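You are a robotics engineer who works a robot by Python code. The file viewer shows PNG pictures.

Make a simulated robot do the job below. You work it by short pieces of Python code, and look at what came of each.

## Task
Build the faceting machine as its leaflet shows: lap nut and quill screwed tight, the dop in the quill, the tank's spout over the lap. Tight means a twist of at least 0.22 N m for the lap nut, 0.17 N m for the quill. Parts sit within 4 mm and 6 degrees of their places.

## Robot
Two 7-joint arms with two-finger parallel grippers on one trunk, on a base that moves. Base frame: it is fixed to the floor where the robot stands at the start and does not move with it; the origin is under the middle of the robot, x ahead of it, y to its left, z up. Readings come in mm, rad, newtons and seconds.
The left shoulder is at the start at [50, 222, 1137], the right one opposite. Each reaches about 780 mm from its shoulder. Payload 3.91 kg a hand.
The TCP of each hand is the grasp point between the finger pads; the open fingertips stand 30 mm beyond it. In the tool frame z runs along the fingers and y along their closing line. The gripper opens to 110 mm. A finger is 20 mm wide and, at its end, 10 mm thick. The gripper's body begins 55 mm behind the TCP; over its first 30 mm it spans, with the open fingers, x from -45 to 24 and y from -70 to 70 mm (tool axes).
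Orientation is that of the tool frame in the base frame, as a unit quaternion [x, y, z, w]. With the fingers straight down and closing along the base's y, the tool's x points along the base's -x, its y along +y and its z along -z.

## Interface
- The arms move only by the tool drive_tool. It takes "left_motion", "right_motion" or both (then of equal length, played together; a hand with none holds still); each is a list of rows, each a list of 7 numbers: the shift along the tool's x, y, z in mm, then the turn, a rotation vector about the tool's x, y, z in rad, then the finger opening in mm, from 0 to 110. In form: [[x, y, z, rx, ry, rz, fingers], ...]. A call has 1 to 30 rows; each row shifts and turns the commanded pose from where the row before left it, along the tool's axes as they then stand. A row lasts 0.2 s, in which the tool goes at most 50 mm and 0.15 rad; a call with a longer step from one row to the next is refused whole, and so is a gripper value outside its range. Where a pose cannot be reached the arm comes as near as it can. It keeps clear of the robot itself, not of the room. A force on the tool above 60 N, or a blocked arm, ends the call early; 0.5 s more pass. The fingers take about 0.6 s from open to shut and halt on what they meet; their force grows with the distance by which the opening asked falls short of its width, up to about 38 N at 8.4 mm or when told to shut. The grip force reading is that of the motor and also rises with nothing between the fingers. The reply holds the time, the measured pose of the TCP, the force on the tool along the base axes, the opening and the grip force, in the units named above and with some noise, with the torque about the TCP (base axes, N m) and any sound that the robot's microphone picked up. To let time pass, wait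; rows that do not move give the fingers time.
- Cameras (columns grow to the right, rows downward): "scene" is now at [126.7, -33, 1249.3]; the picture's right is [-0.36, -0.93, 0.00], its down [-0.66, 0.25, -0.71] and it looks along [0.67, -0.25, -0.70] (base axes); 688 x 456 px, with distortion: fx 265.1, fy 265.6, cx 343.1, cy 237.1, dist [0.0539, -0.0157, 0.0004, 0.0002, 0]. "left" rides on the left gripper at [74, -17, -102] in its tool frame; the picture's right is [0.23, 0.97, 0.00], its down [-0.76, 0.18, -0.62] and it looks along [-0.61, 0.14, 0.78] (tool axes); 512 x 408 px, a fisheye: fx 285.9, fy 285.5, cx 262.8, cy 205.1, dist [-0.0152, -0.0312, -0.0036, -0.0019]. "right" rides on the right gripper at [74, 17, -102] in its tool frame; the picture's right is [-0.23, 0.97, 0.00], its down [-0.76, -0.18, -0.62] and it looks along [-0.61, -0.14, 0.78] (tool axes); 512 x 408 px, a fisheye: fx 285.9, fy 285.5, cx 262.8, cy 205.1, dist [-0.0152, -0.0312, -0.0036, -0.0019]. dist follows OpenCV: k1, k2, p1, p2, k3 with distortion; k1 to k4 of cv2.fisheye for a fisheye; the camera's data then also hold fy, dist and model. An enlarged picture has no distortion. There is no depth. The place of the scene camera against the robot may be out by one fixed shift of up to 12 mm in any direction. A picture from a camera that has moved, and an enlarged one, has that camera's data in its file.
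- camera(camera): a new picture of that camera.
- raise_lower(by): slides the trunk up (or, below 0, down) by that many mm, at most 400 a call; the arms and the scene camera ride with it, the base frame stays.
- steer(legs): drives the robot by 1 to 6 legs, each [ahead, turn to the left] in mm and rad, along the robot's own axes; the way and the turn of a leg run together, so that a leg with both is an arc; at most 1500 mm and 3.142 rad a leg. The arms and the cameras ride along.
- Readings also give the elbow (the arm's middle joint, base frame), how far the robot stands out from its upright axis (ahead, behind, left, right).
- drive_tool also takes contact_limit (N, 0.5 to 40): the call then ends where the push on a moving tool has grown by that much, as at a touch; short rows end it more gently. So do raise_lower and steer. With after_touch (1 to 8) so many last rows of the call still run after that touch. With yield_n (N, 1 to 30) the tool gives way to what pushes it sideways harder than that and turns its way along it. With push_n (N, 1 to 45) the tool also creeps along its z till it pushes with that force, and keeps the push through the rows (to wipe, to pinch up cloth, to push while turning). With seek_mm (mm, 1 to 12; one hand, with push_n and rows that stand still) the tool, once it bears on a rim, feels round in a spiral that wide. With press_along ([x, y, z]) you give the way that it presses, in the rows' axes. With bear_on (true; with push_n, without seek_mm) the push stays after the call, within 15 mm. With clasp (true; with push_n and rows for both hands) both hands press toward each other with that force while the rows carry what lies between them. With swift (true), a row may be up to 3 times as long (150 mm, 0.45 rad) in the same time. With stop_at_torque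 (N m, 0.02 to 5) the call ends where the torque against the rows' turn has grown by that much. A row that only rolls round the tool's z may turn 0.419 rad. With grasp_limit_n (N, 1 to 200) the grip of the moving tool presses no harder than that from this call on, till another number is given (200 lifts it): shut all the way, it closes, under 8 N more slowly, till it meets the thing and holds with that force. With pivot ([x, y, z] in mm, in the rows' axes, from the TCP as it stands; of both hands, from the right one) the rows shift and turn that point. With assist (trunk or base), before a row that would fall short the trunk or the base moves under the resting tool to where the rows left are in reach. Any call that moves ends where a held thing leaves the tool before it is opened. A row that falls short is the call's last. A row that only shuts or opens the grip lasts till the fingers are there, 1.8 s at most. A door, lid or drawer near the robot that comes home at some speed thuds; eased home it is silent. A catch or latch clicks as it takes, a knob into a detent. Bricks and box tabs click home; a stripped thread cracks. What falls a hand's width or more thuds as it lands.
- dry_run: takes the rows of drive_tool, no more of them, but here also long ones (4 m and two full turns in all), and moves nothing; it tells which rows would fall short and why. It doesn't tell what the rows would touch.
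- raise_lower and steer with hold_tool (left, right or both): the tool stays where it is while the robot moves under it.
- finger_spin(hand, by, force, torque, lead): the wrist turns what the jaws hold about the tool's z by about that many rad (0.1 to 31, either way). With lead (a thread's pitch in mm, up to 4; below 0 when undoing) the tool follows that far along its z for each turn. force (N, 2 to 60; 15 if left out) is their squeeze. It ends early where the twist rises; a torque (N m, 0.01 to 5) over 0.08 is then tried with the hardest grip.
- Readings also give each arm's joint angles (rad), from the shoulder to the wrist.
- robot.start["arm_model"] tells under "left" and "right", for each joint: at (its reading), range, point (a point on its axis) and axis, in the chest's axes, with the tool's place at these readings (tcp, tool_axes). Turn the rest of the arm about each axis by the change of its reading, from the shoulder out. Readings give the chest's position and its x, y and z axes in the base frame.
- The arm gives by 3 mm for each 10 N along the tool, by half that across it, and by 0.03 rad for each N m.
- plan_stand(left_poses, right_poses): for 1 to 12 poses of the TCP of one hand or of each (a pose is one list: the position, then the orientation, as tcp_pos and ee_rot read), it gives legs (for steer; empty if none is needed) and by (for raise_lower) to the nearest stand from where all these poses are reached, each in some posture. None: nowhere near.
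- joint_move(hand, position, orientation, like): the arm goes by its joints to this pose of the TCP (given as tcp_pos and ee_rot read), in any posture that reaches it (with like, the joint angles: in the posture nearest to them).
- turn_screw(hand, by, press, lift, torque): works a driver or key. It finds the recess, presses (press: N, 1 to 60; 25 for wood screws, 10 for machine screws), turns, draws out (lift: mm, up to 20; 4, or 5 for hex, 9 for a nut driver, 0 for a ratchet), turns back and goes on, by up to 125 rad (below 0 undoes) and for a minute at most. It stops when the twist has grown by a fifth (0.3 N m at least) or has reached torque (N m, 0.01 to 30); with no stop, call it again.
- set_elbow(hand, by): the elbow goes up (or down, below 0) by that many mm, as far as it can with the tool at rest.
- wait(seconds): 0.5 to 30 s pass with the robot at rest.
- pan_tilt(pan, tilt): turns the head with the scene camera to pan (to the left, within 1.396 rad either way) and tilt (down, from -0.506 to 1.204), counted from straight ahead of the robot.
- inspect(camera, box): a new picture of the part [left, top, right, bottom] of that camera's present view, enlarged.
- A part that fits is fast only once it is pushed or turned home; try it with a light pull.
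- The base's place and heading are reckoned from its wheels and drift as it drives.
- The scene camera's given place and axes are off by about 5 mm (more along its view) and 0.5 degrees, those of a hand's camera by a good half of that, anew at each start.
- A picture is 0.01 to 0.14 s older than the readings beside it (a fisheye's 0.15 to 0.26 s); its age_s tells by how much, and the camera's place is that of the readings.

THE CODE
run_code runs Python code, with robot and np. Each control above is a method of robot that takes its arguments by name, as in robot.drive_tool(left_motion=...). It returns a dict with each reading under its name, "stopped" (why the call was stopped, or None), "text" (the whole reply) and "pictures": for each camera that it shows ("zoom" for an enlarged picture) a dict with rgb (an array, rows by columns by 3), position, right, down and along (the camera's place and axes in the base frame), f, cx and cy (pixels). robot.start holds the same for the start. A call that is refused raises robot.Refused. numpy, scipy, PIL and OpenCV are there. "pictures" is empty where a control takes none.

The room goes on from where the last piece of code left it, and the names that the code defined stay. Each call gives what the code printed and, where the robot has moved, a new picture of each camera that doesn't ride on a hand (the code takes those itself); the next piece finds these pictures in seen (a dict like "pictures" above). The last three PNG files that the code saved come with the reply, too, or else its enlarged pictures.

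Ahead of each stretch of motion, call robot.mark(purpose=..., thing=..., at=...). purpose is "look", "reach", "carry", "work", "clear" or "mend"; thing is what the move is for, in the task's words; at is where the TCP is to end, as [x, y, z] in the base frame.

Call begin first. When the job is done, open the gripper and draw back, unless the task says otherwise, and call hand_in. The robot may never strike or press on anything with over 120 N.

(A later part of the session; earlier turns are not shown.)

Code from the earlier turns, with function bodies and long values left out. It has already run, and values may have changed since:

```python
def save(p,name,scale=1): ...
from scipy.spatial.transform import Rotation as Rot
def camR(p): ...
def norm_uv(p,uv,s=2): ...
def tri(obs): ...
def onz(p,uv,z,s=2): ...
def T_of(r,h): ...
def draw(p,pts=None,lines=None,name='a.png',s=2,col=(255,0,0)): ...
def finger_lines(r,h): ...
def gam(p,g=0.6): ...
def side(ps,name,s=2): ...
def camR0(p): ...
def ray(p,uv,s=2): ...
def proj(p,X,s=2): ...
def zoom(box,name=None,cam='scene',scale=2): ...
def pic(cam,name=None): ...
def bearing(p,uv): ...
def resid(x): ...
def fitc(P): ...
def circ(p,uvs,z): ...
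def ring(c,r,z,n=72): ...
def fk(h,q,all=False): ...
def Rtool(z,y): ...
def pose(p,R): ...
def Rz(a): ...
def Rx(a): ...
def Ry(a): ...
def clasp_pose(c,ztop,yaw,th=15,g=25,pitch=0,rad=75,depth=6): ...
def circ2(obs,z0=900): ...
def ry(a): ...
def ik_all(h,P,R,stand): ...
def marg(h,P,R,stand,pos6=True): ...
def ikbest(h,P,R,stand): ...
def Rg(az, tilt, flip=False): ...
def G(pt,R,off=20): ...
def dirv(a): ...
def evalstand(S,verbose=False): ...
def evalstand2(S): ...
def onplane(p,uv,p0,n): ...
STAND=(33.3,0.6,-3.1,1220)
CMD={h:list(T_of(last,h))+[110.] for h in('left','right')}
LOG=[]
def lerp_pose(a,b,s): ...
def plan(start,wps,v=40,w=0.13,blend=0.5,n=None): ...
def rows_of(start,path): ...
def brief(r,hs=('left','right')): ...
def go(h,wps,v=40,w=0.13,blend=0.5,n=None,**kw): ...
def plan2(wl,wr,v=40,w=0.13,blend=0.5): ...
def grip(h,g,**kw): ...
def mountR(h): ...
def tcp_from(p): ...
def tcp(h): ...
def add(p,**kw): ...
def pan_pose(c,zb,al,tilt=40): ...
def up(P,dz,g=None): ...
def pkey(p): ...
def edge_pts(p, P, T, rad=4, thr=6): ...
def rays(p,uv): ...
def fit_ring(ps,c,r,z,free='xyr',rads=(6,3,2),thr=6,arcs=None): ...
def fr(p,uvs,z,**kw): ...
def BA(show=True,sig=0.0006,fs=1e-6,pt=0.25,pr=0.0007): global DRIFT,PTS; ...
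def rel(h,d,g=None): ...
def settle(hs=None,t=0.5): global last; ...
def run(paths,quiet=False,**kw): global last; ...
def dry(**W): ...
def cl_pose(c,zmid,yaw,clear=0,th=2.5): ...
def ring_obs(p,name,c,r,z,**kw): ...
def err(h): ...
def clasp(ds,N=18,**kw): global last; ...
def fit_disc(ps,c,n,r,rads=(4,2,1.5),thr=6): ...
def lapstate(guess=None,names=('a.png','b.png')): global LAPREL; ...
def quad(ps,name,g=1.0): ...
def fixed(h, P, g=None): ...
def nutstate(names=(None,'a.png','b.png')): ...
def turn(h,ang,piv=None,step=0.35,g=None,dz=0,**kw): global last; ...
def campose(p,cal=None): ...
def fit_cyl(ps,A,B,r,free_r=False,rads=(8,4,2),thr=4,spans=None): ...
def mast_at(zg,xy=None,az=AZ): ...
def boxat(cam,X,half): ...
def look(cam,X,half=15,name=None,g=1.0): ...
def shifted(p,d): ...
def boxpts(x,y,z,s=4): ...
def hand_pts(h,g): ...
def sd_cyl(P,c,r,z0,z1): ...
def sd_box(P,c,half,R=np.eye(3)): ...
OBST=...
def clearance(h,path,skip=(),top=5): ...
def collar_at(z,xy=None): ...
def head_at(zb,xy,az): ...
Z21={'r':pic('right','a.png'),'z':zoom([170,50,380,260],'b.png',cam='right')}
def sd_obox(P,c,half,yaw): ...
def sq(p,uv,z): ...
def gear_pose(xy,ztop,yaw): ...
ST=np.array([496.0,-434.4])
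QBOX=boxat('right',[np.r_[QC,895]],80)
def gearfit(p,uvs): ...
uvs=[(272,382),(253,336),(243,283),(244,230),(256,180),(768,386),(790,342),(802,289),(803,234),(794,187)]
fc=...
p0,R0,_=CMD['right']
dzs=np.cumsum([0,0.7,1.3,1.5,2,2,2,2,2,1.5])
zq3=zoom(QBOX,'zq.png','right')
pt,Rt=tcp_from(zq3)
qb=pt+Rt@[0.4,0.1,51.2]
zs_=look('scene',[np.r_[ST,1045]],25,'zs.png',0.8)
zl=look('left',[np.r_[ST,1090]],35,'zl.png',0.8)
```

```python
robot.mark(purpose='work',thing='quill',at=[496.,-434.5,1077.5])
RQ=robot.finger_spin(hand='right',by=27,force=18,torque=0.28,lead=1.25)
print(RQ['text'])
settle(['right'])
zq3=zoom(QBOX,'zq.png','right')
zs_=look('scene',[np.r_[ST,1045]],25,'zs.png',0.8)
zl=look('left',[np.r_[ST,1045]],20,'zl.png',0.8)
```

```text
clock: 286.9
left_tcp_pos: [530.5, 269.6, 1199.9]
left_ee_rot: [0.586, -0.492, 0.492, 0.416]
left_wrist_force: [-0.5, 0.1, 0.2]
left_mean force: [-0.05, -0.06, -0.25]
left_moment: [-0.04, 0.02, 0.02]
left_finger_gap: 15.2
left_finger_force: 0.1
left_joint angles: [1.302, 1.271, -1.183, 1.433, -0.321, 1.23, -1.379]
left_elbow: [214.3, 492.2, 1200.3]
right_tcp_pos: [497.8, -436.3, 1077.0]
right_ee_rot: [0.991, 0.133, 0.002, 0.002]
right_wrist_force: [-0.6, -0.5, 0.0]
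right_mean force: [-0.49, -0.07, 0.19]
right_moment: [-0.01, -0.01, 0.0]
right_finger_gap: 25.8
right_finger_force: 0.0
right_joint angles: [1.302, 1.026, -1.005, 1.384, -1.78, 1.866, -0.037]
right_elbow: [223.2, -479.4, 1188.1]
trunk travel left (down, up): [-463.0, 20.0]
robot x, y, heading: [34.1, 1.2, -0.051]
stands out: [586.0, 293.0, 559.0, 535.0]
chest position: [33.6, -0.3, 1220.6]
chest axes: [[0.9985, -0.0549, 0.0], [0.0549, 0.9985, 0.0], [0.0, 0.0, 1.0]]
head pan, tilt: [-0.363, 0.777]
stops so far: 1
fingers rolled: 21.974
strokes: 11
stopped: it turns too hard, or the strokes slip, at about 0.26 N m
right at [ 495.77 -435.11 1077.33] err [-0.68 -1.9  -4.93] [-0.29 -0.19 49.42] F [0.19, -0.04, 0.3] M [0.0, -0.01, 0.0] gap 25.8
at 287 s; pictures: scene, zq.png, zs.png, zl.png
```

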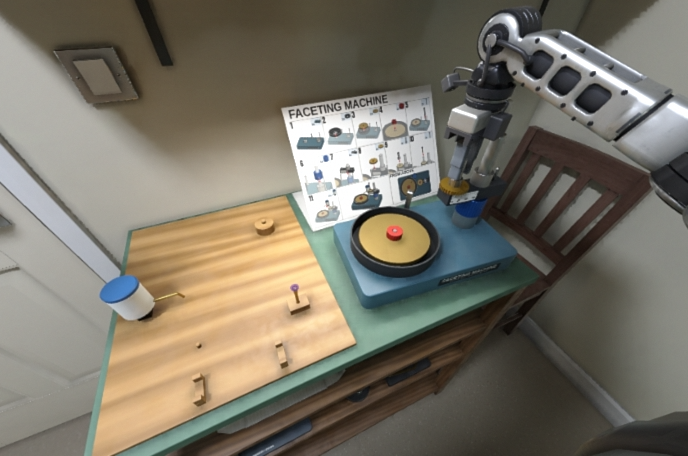

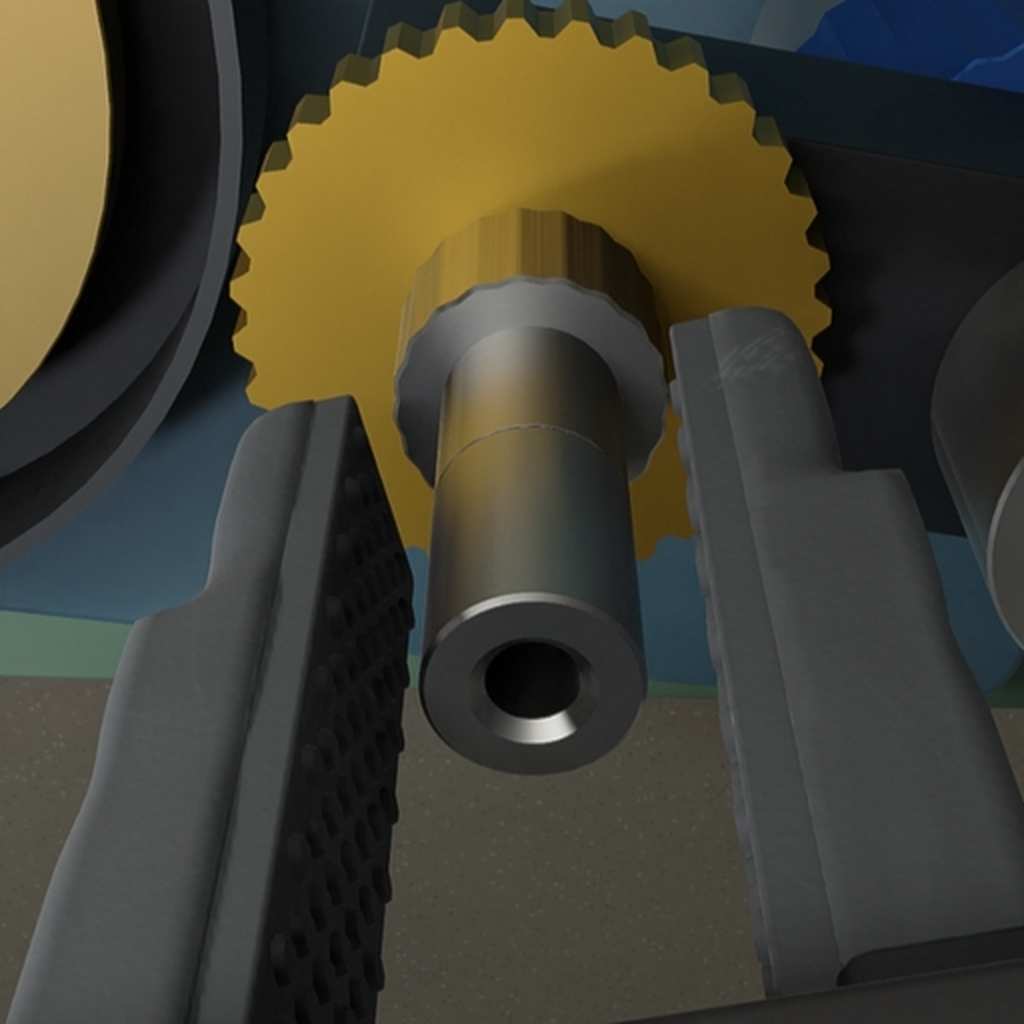

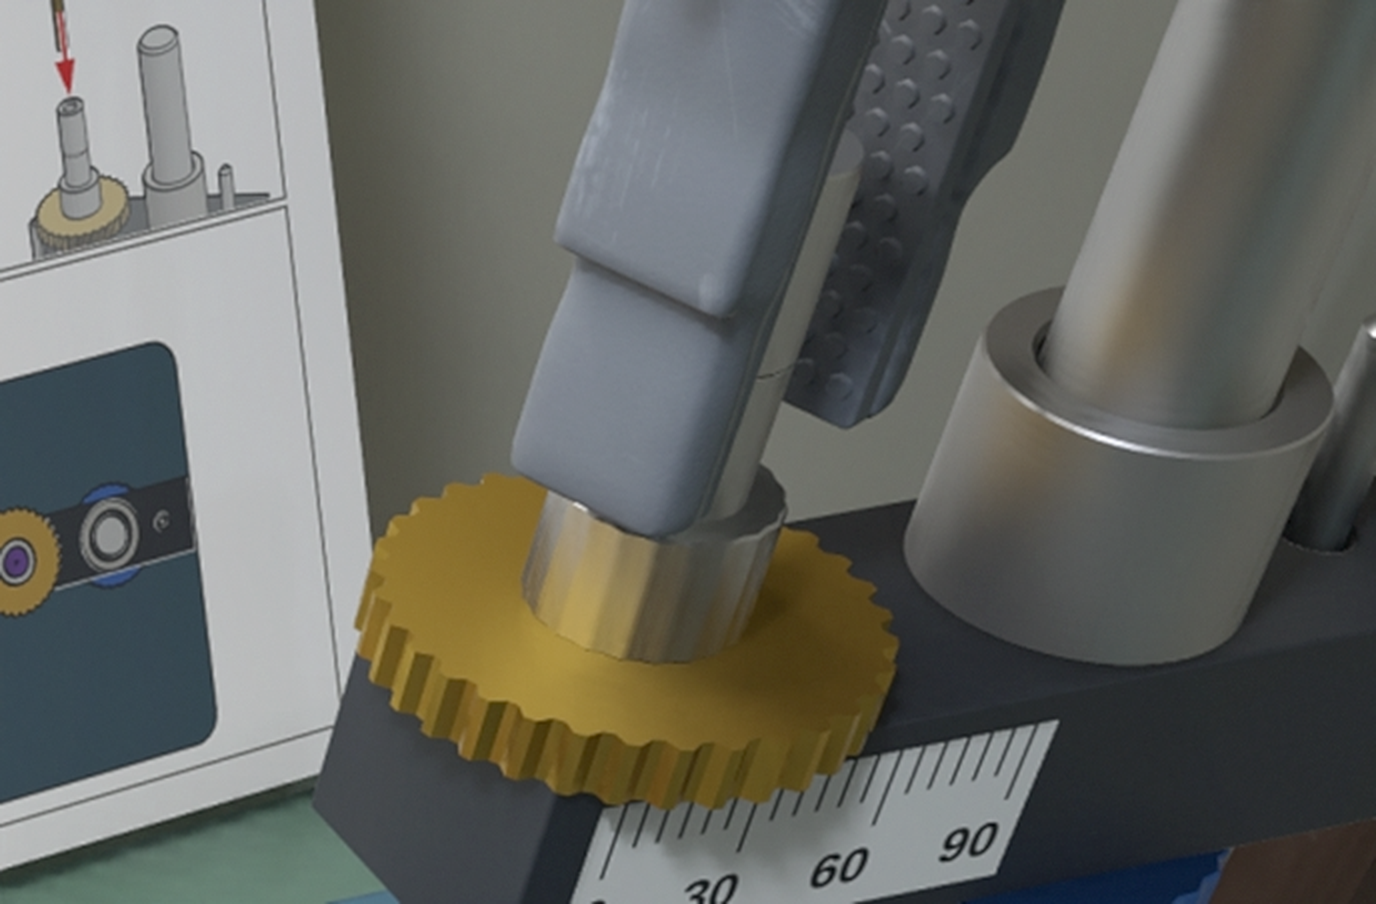

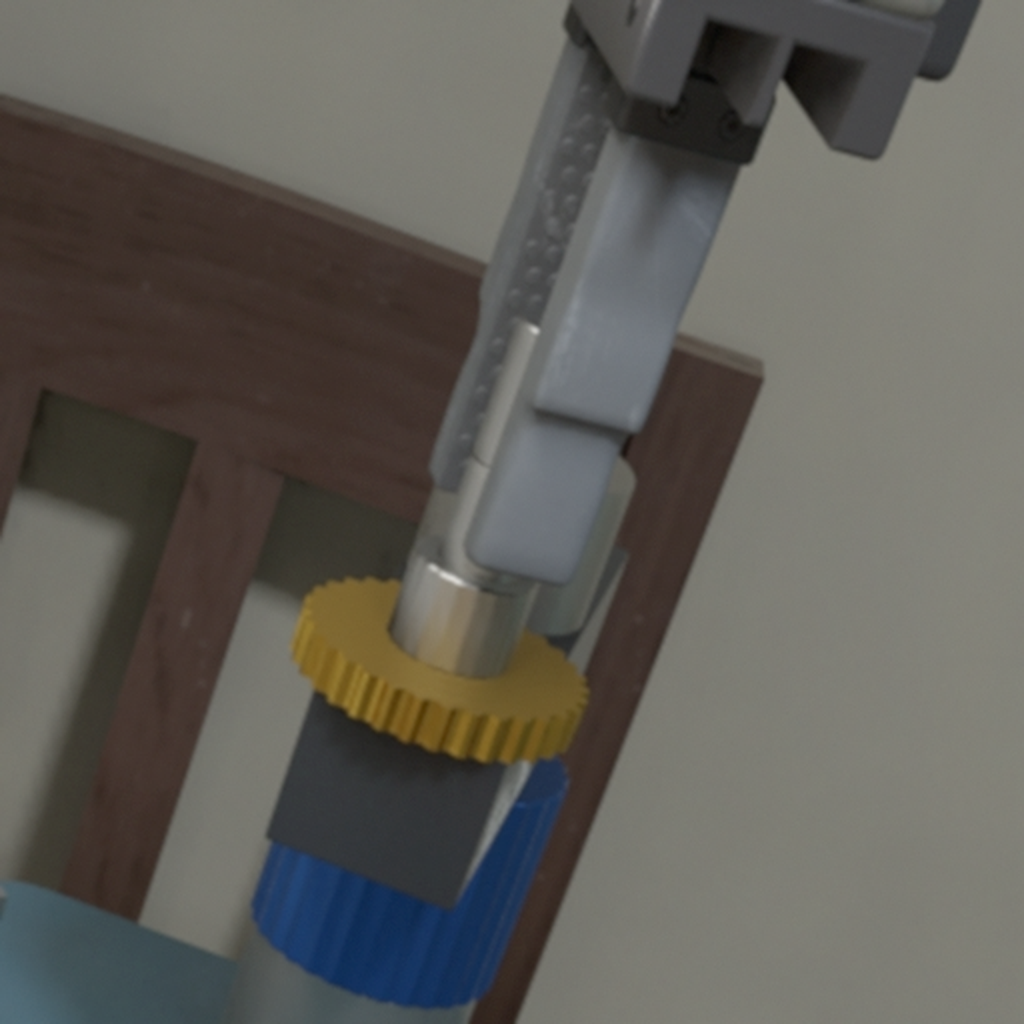

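```python
pt,Rt=tcp_from(zq3)
f1=fit_ring(zq3,onz(zq3,(533,684),1081),8,1081,free='xyz',rads=(5,3,2));print(f1,'in tool',Rt.T@(f1[0][:3]-pt))
f2=fit_ring(zq3,onz(zq3,(530,396),1039),12,1039,free='xyz',rads=(5,3,2),arcs=[(-100,130)]);print(f2)
QT=f1[0][:3]+[0,0,0.4]
save(Z21['d'],'zd0.png',2)
zd=look('scene',[np.array([459,-67,898.])],22,'zd.png')
zdl=look('left',[np.array([459,-67,898.])],30,'zdl.png')
print(campose(Z21['d'])[0])
```

```text
(array([ 497.6 , -434.6 , 1081.75,    8.  ]), 0.02, 116) in tool [ 1.92  0.01 -4.41]
(array([ 499.21, -434.83, 1042.86,   12.  ]), 0.09, 72)
[ 443.34   70.75 1058.07]
at 287 s; pictures: zd0.png, zd.png, zdl.png
```

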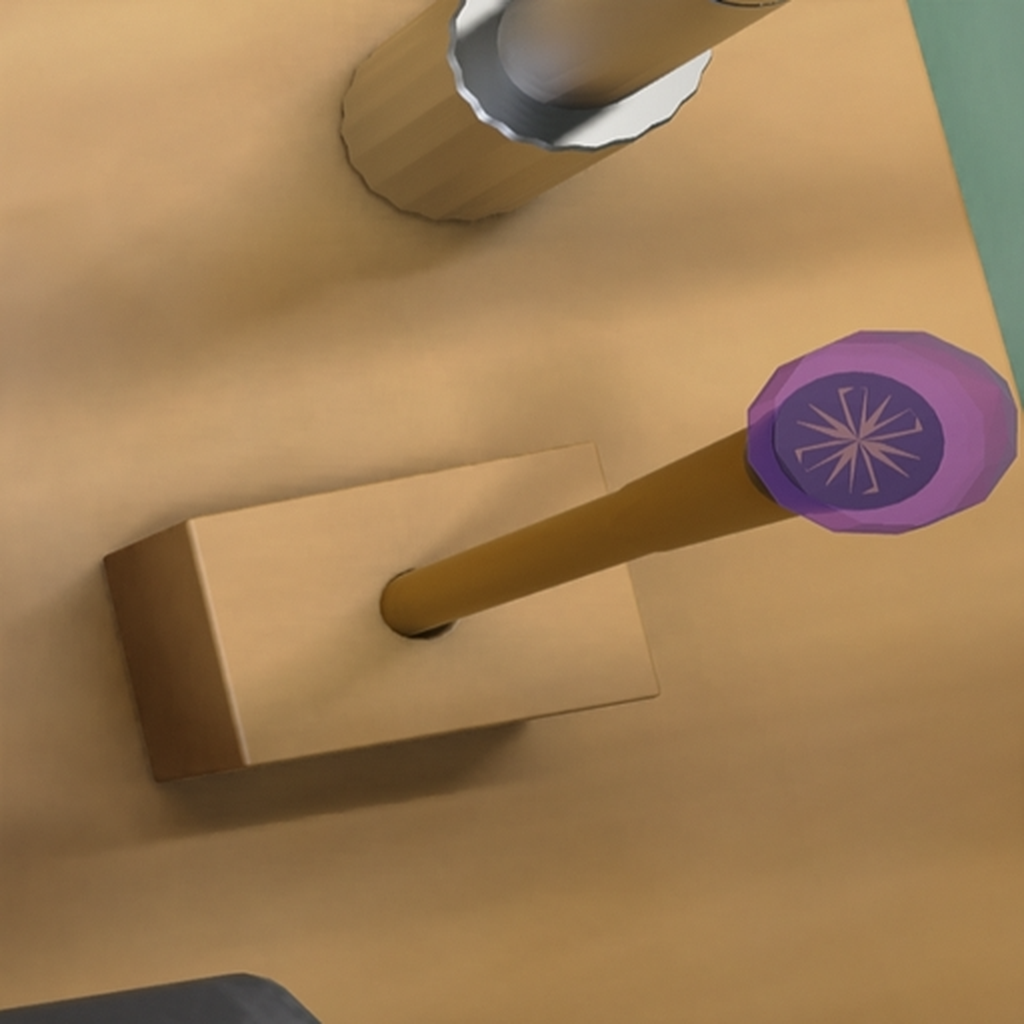

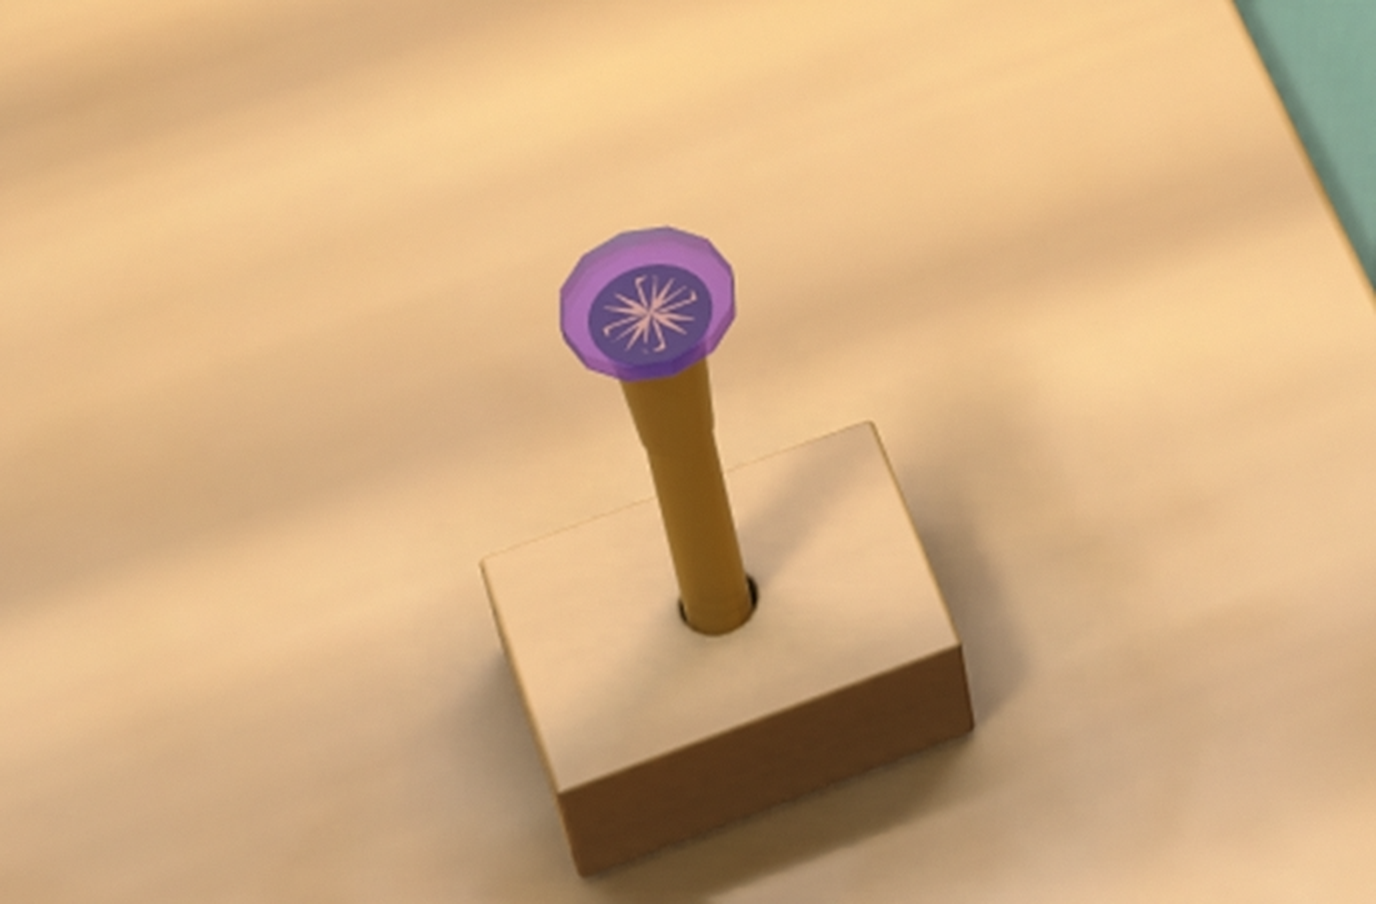

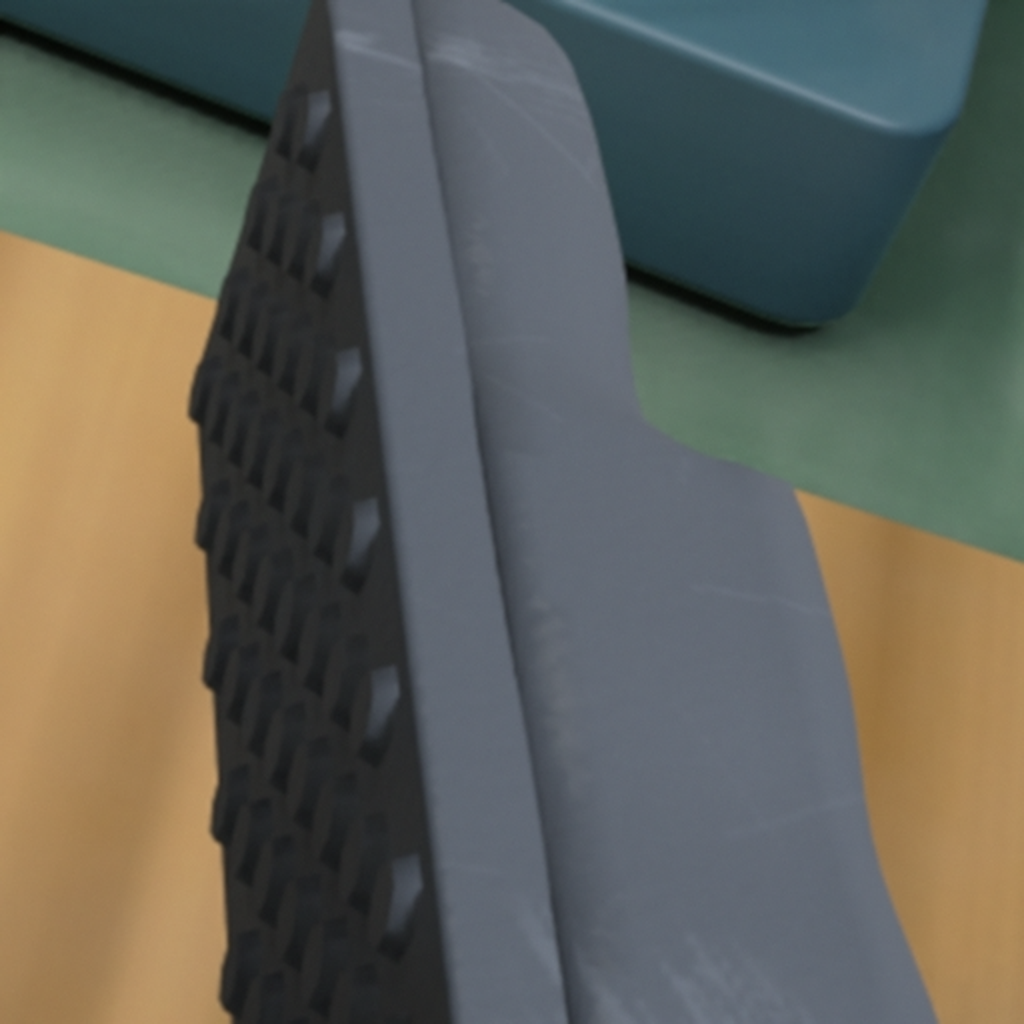

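```python
d0=Z21['d']
for n,a,b in (('star',(859,441),(650,315)),('cone',(637,520),(679,440)),('hole',(418,603),(719,604))): print(n,tri([(d0,a),(zd,b)]))
A,B,r_,e,n=fit_cyl([d0,zd],[457.8,-66.7,880],[459,-66.7,900],3.1,free_r=True,rads=(10,5,2));print(A,B,r_,e,n,np.degrees((B-A)[:2]/(B-A)[2]))
zoom([385,125,445,168],'l1.png');zoom([340,175,395,215],'l2.png');zoom([305,185,355,228],'l3.png')
```

```text
star (array([460.76, -66.45, 917.94]), array([0.31, 0.31]))
cone (array([459.8 , -66.43, 899.19]), array([0.26, 0.26]))
hole (array([458.  , -66.55, 873.71]), array([0.19, 0.19]))
[458.48 -66.5  879.96] [459.68 -66.55 899.96] 3.15 0.02 165 [ 3.41 -0.13]
at 287 s; pictures: l1.png, l2.png, l3.png
```

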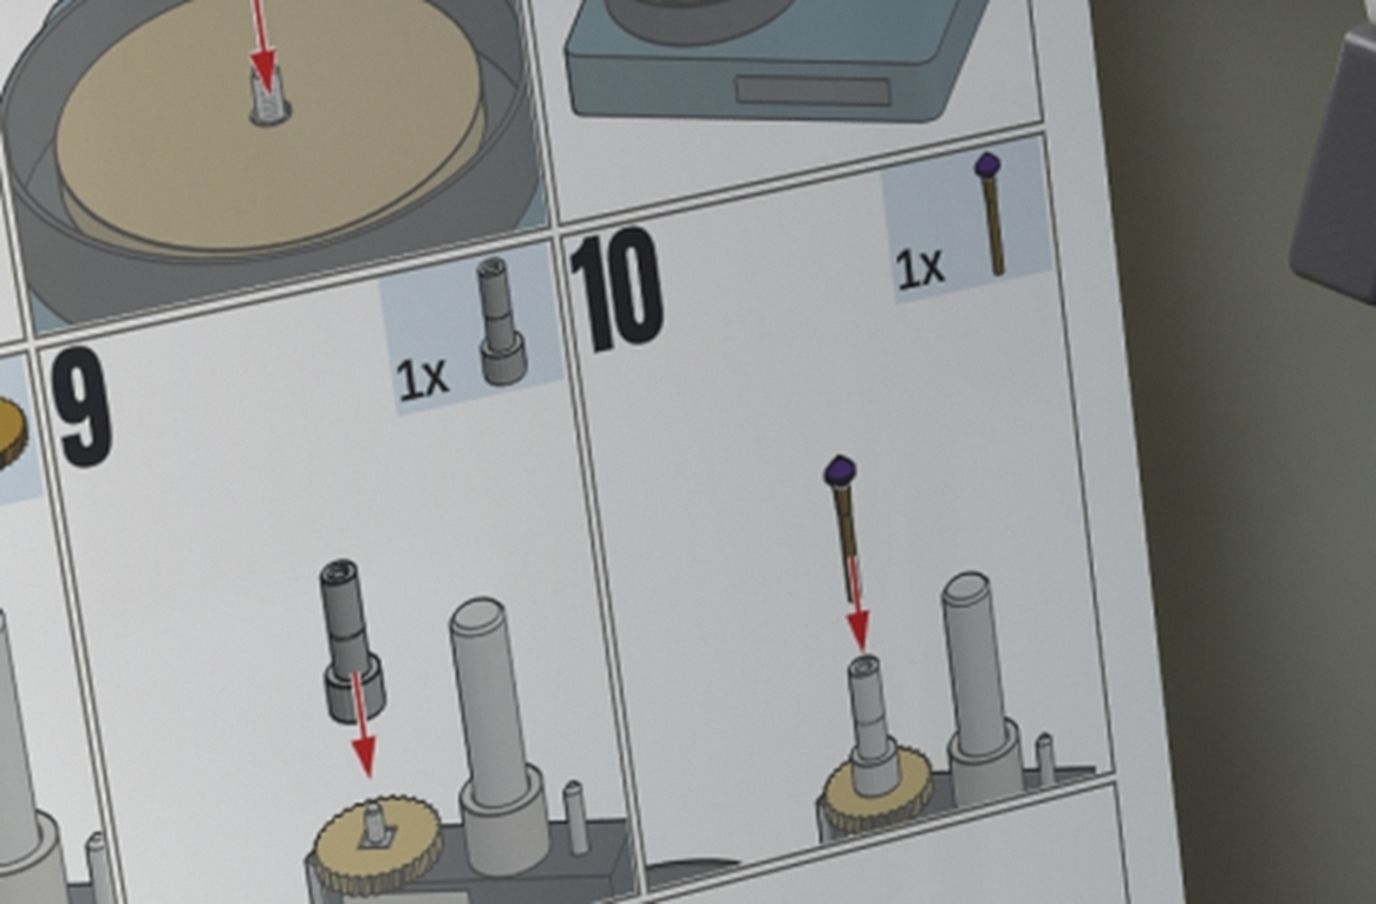

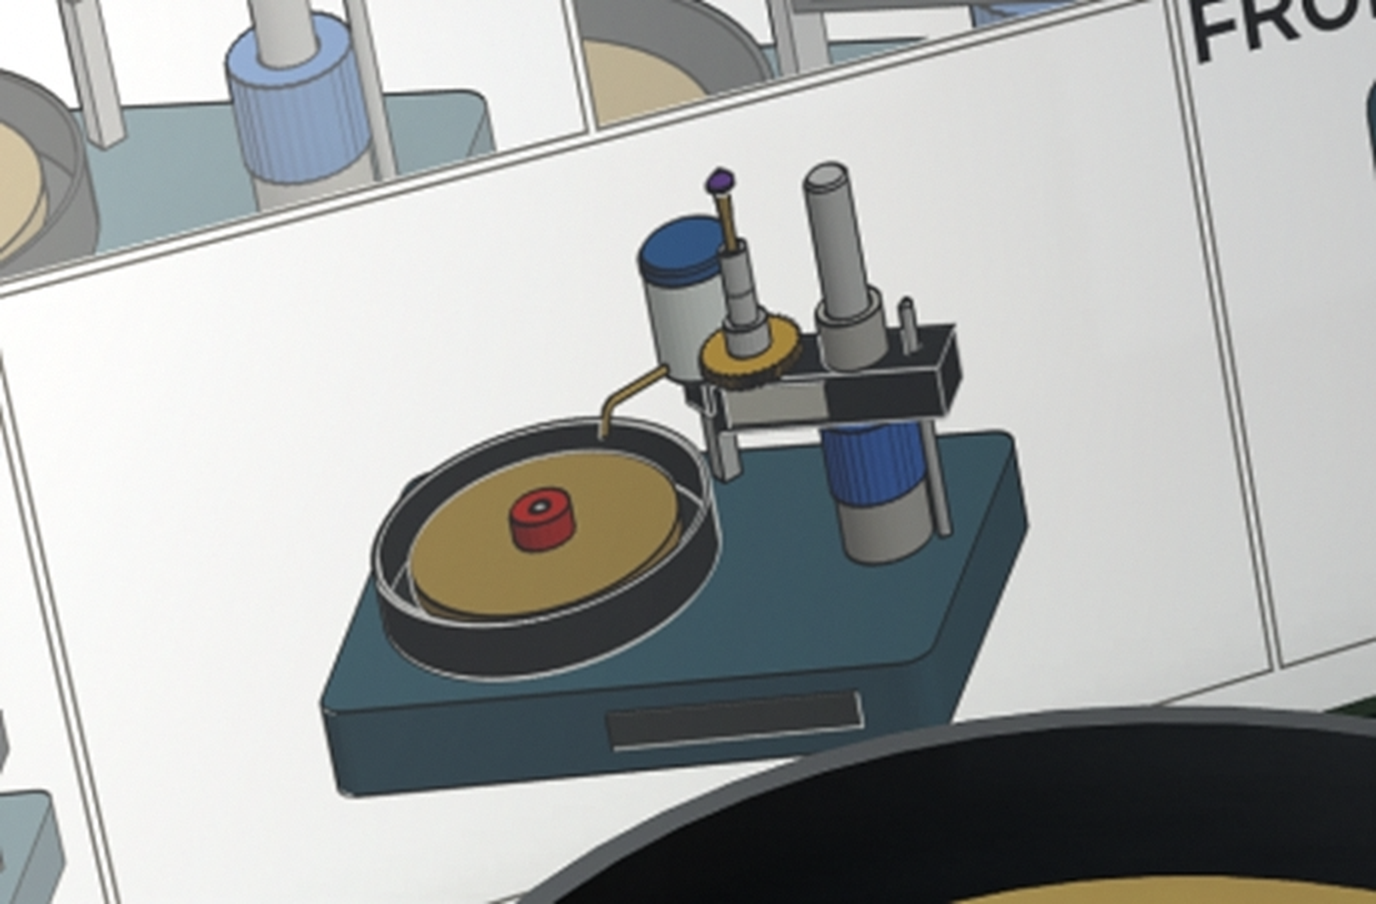

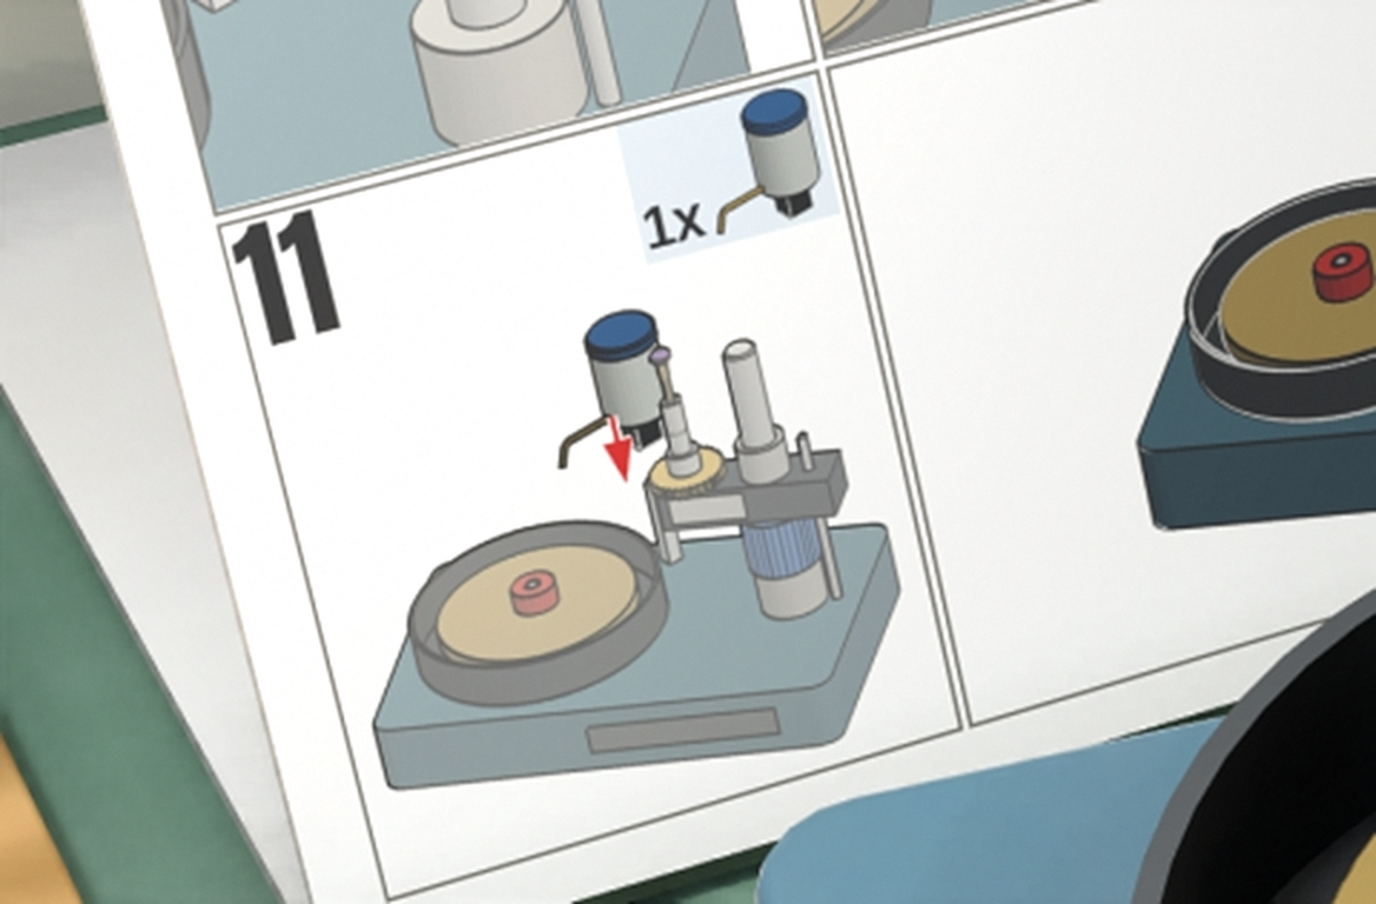

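```python
pm,Rm=tcp('right');az_now=np.degrees(np.arctan2(-Rm[1,0],-Rm[0,0]))%360;print(az_now)
CMD['right']=[np.array([CMD['right'][0][0],CMD['right'][0][1],pm[2]]),Rg(az_now,0),26]
QT=np.array([497.5,-434.7,1081.8])
OBST['quill']=lambda P:np.minimum(sd_cyl(P,QT,8,1025,1082),sd_cyl(P,QT,12.3,1025,1040))
DA=(B-A)/np.linalg.norm(B-A);D0=A+DA*(860.3-A[2])/DA[2];print(D0,DA)
RL=Rot.from_rotvec(np.cross([0,0,1],DA)).as_matrix()
def dop_hand(az,tilt=60,h=29.0,back=2.5):
    # pose of the tool in the dop's frame (origin: bottom of the shaft)
    R=Rg(az,tilt);corner=np.r_[back*dirv(az)[:2],h]
    return corner-R@[-10,0,30],R
for tilt in (55,60,65):
  for az in range(150,281,15):
    p,R=dop_hand(az,tilt);P1=(D0+RL@p,RL@R);P2=(QT+[0,0,-26]+p,R);P3=(QT+[0,0,15]+p,R)
    b=[ikbest('right',*P,STAND) for P in (P1,P2,P3)]
    print(tilt,az,[None if x is None else (round(float(x[1]),2),round(float(x[0][6]),1)) for x in b],clearance('right',[(*P1,26)],skip=('dop',),top=2),clearance('right',[(*P2,26)],skip=('quill',),top=1))
```

```text
195.34377993413935
[457.31 -66.46 860.3 ] [ 0.06 -0.    1.  ]
55 150 [(0.32, 2.6), (0.3, 1.3), (0.31, 1.0)] [('block', (13.5, 'tip')), ('board', (29.4, 'tip'))] [('mast', (23.8, 'tip'))]
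55 165 [(0.4, 0.9), (0.32, 0.5), (0.33, 0.4)] [('block', (13.8, 'tip')), ('board', (29.8, 'tip'))] [('mast', (22.7, 'finger'))]
55 180 [(0.27, 0.4), (0.41, -0.0), (0.42, 0.1)] [('block', (14.1, 'tip')), ('board', (30.0, 'tip'))] [('mast', (16.9, 'finger'))]
55 195 [(-0.11, -0.1), (0.56, -0.2), (0.57, -0.1)] [('block', (13.7, 'tip')), ('board', (29.7, 'tip'))] [('mast', (12.2, 'finger'))]
55 210 [(-0.04, 0.1), (0.76, -0.5), (0.77, -0.5)] [('block', (13.4, 'tip')), ('board', (29.3, 'tip'))] [('mast', (3.9, 'finger'))]
55 225 [(0.38, -0.1), (0.99, -1.1), (0.9, -1.0)] [('block', (13.1, 'tip')), ('machine', (26.1, 'motor'))] [('mast', (-5.8, 'finger'))]
55 240 [(0.57, -0.7), (0.73, -1.4), (0.68, -1.3)] [('block', (13.2, 'tip')), ('pan', (17.2, 'body'))] [('mast', (-4.1, 'finger'))]
55 255 [(0.74, -0.9), (0.45, -1.7), (0.4, -1.6)] [('pan', (9.7, 'motor')), ('block', (13.2, 'tip'))] [('mast', (-1.2, 'finger'))]
55 270 [(0.94, -1.2), (0.12, -2.0), (0.06, -2.0)] [('pan', (-0.3, 'motor')), ('block', (13.2, 'tip'))] [('mast', (-2.5, 'finger'))]
60 150 [(0.32, 1.2), (0.23, 1.5), (0.27, 1.1)] [('block', (13.5, 'tip')), ('board', (29.4, 'tip'))] [('mast', (24.4, 'tip'))]
60 165 [(0.47, 1.0), (0.28, 0.6), (0.29, 0.4)] [('block', (13.8, 'tip')), ('board', (29.8, 'tip'))] [('mast', (24.2, 'finger'))]
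60 180 [(0.33, 0.5), (0.38, -0.2), (0.38, -0.1)] [('block', (14.1, 'tip')), ('board', (30.0, 'tip'))] [('mast', (17.3, 'finger'))]
60 195 [(-0.06, 0.7), (0.54, -0.4), (0.54, -0.2)] [('block', (13.7, 'tip')), ('board', (29.7, 'tip'))] [('mast', (12.2, 'finger'))]
60 210 [(0.01, -0.6), (0.75, -0.6), (0.75, -0.5)] [('block', (13.4, 'tip')), ('machine', (25.5, 'body'))] [('mast', (3.9, 'finger'))]
60 225 [(0.42, -0.3), (0.99, -1.2), (0.96, -1.1)] [('block', (13.1, 'tip')), ('machine', (18.7, 'motor'))] [('mast', (-7.8, 'finger'))]
60 240 [(0.58, -0.8), (0.73, -1.5), (0.68, -1.4)] [('pan', (7.9, 'body')), ('machine', (8.3, 'motor'))] [('mast', (-7.1, 'finger'))]
60 255 [(0.76, -1.0), (0.43, -1.8), (0.38, -1.7)] [('pan', (2.5, 'body')), ('machine', (4.8, 'motor'))] [('mast', (-5.1, 'finger'))]
60 270 [(0.98, -1.3), (-0.01, -2.0), (-0.05, -2.0)] [('pan', (-5.7, 'motor')), ('machine', (5.1, 'motor'))] [('mast', (-5.5, 'finger'))]
65 150 [(0.35, 1.2), (0.07, 1.6), (0.21, 1.5)] [('block', (13.5, 'tip')), ('rests', (24.7, 'motor'))] [('mast', (25.0, 'tip'))]
65 165 [(0.52, 1.1), (0.22, 0.8), (0.25, 0.4)] [('block', (13.8, 'tip')), ('rests', (25.1, 'motor'))] [('mast', (25.0, 'tip'))]
65 180 [(0.41, 0.7), (0.36, -0.4), (0.35, -0.3)] [('block', (14.1, 'tip')), ('board', (30.0, 'tip'))] [('mast', (17.9, 'finger'))]
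65 195 [(0.08, 1.1), (0.53, -0.4), (0.52, -0.3)] [('block', (13.7, 'tip')), ('board', (29.7, 'tip'))] [('mast', (12.2, 'finger'))]
65 210 [(0.12, 2.1), (0.75, -0.7), (0.74, -0.6)] [('block', (13.4, 'tip')), ('machine', (17.5, 'body'))] [('mast', (3.9, 'finger'))]
65 225 [(0.46, -0.7), (1.0, -1.2), (1.0, -1.2)] [('machine', (12.4, 'body')), ('block', (13.1, 'tip'))] [('mast', (-7.8, 'finger'))]
65 240 [(0.6, -0.9), (0.73, -1.5), (0.7, -1.5)] [('machine', (-0.2, 'motor')), ('pan', (4.3, 'body'))] [('mast', (-11.2, 'finger'))]
65 255 [(0.79, -1.1), (0.39, -1.8), (0.36, -1.7)] [('pan', (-4.7, 'body')), ('machine', (-3.5, 'motor'))] [('mast', (-6.4, 'finger'))]
65 270 [(1.02, -1.4), None, None] [('pan', (-10.0, 'wrist')), ('machine', (-3.6, 'motor'))] [('mast', (-8.6, 'finger'))]
at 287 s; pictures: none, as the robot has not moved
```

```python
Rd=Rg(195,0);GEM=D0+DA*60
PD=G(GEM,RL@Rd,18);print(GEM,PD[0])
p0,R0,_=CMD['right']
w1=(p0+[0,0,50],R0,32);w2=(p0+[-3,50,58],R0,34);w3=(np.array([470,-160,1070.]),RL@Rd,34);w4=(PD[0]+DA*65,PD[1],34);w5=(PD[0]+DA*14,PD[1],34)
path=plan(CMD['right'],[w1,w2,w3,w4,w5],v=34,blend=0.6)
print(len(path),clearance('right',path))
print(dry(right=[w1,w2,w3,w4,w5,(*PD,34)]))
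if clearance('right',path)[0][1][0]>3:
    robot.mark(purpose='reach',thing='dop',at=[float(v) for v in PD[0]])
    run({'right':path})
    settle(['right'])
    zd1=look('right',[np.array([459,-66.5,900])],70,'zd.png')
    zs_=look('scene',[np.array([459,-66.5,910])],30,'zs.png')
```

```text
[460.88 -66.59 920.19] [461.95 -66.63 938.16]
17 [('quill', (2.6, 'tip')), ('dop', (7.9, 'tip')), ('mast', (15.3, 'finger')), ('stud', (21.3, 'tip')), ('sleeve', (23.7, 'tip'))]
every row is in reach
at 287 s; pictures: scene
```

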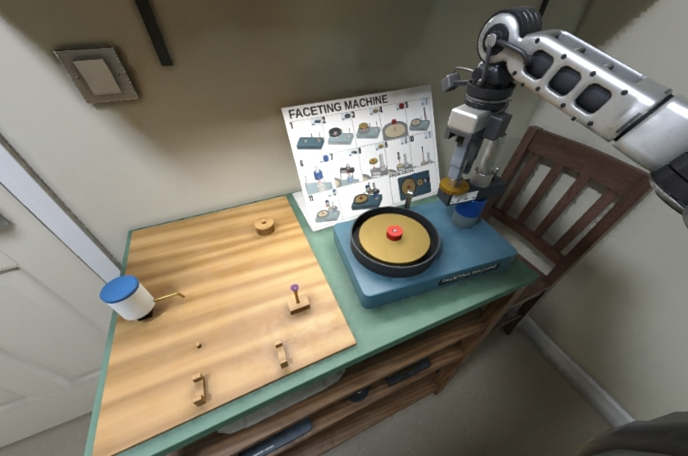

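```python
w1=(p0+[0,0,58],R0,38);w2=(p0+[-3,55,66],R0,36)
path=plan([p0,R0,31],[w1,w2,w3,w4,w5],v=34,blend=0.5)
print(len(path),clearance('right',path))
if clearance('right',path)[0][1][0]>3:
    robot.mark(purpose='reach',thing='dop',at=[float(v) for v in PD[0]])
    run({'right':path})
    settle(['right'])
    zd1=look('right',[np.array([459,-66.5,900])],70,'zd.png')
    zs_=look('scene',[np.array([459,-66.5,910])],30,'zs.png')
```

```text
17 [('quill', (6.5, 'tip')), ('dop', (7.9, 'tip')), ('mast', (13.5, 'finger')), ('sleeve', (22.2, 'tip')), ('stud', (22.8, 'tip'))]
right tcp [465.2 -68.1 950. ] err [ 2.42 -1.44 -2.14] rot err [-0.29 -0.42 -0.16] F [-0.5, 1.1, 0.4] M [-0.02, 0.01, 0.01] gap 35.4 0.1 q [1.347, 0.354, -1.545, 1.58, -1.733, 1.541, 0.911] elb [342.3, -328.4, 1157.9]
t 291.2 right joints allow a turn about the tool's z of: [2.094, -3.84] | chest position: [33.6, -0.3, 1221.1] | stops so far: 1
right at [463.76 -68.12 950.85] err [ 0.98 -1.46 -1.29] [-0.13 -0.38 -0.16] F [-0.24, -0.05, 0.39] M [0.02, -0.03, -0.01] gap 35.4
at 292 s; pictures: scene, zd.png, zs.png
```

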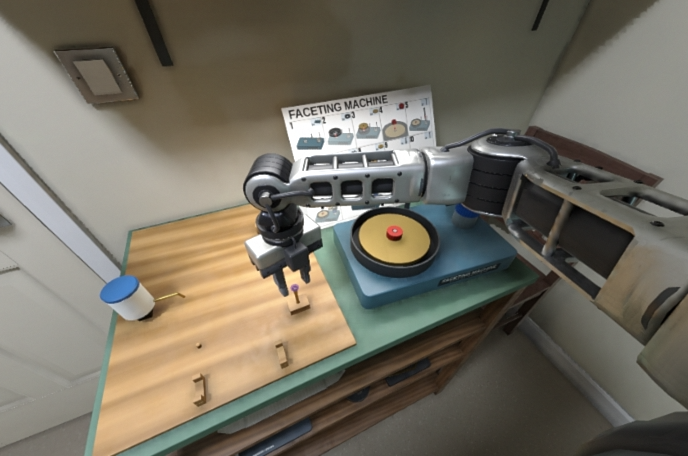

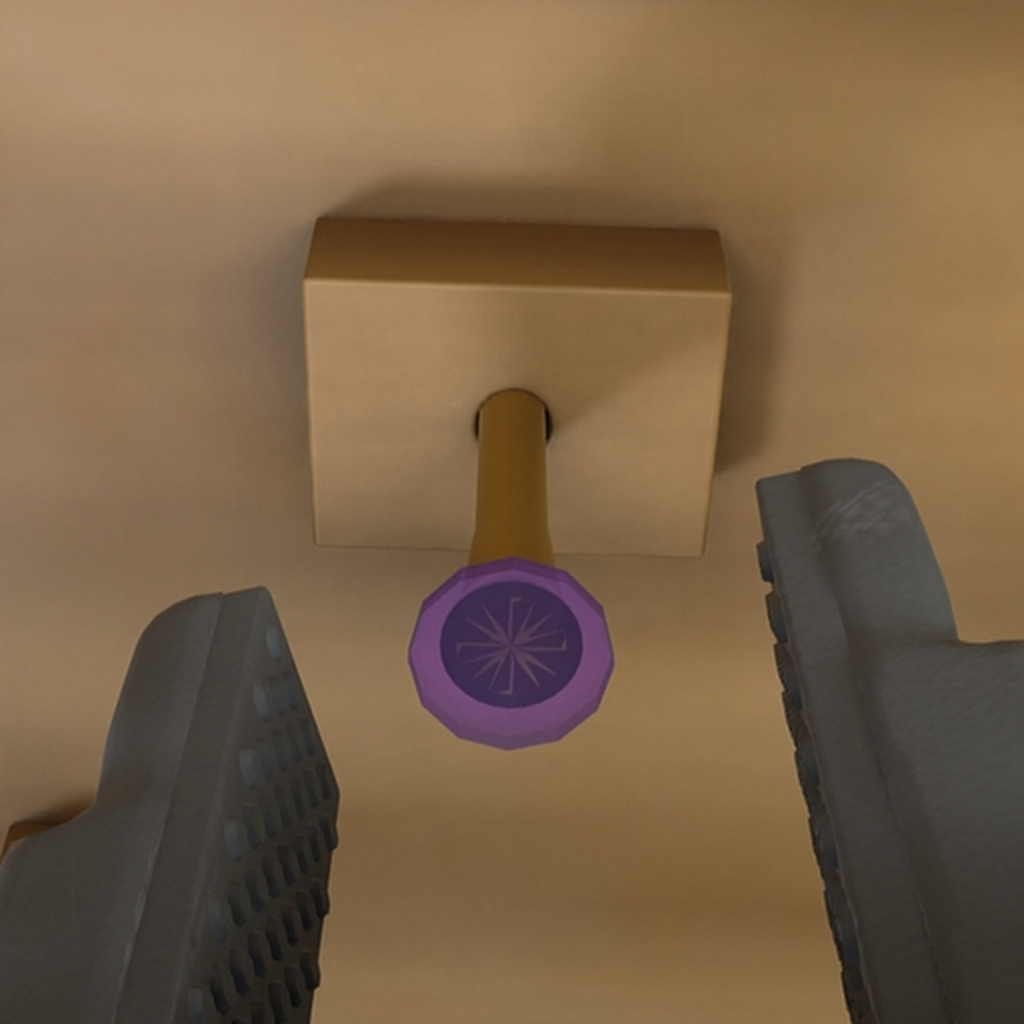

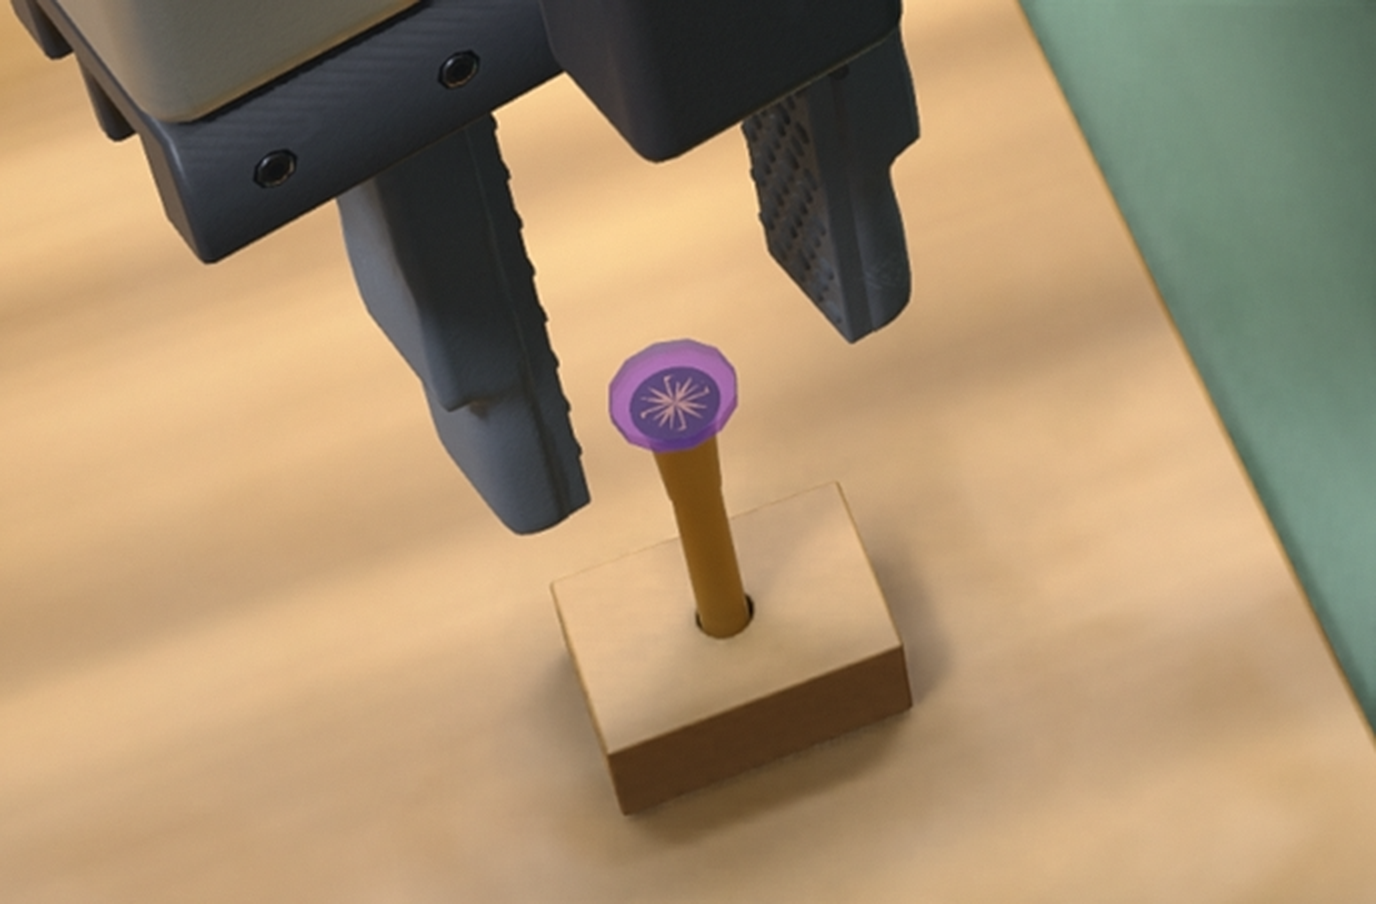

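```python
pt,Rt=tcp_from(zd1)
S,e=tri([(zd1,(511,644)),(zs_,(675,402))]);print(S,e,onz(zd1,(511,644),918),tri([(zd1,(513,424)),(zs_,(725,615))]))
S=onz(zd1,(511,644),S[2]);st=Rt.T@(S-pt);print('star in tool',st)
tgt=CMD['right'][0]+Rt@(st-[0.2,0.15,20])
print(tgt-CMD['right'][0])
go('right',[(tgt,CMD['right'][1],26)],v=6,quiet=True)
settle(['right'])
DBOX=boxat('right',[np.array([459,-66.5,895])],60)
zd2=zoom(DBOX,'zd.png','right')
zs_=look('scene',[np.array([459,-66.5,910])],30,'zs.png')
```

```text
[461.16 -66.49 918.3 ] [0.2 0.2] [460.98 -66.29 918.  ] (array([458.03, -66.52, 874.17]), array([0.09, 0.09]))
star in tool [-0.37 -1.99 32.64]
[ -1.77   1.92 -12.56]
right at [461.44 -67.01 939.84] err [ 0.42 -2.27  0.26] [-0.17 -0.6  -0.21] F [0.06, -0.16, 0.32] M [-0.01, 0.01, -0.01] gap 25.4
at 293 s; pictures: scene, zd.png, zs.png
```

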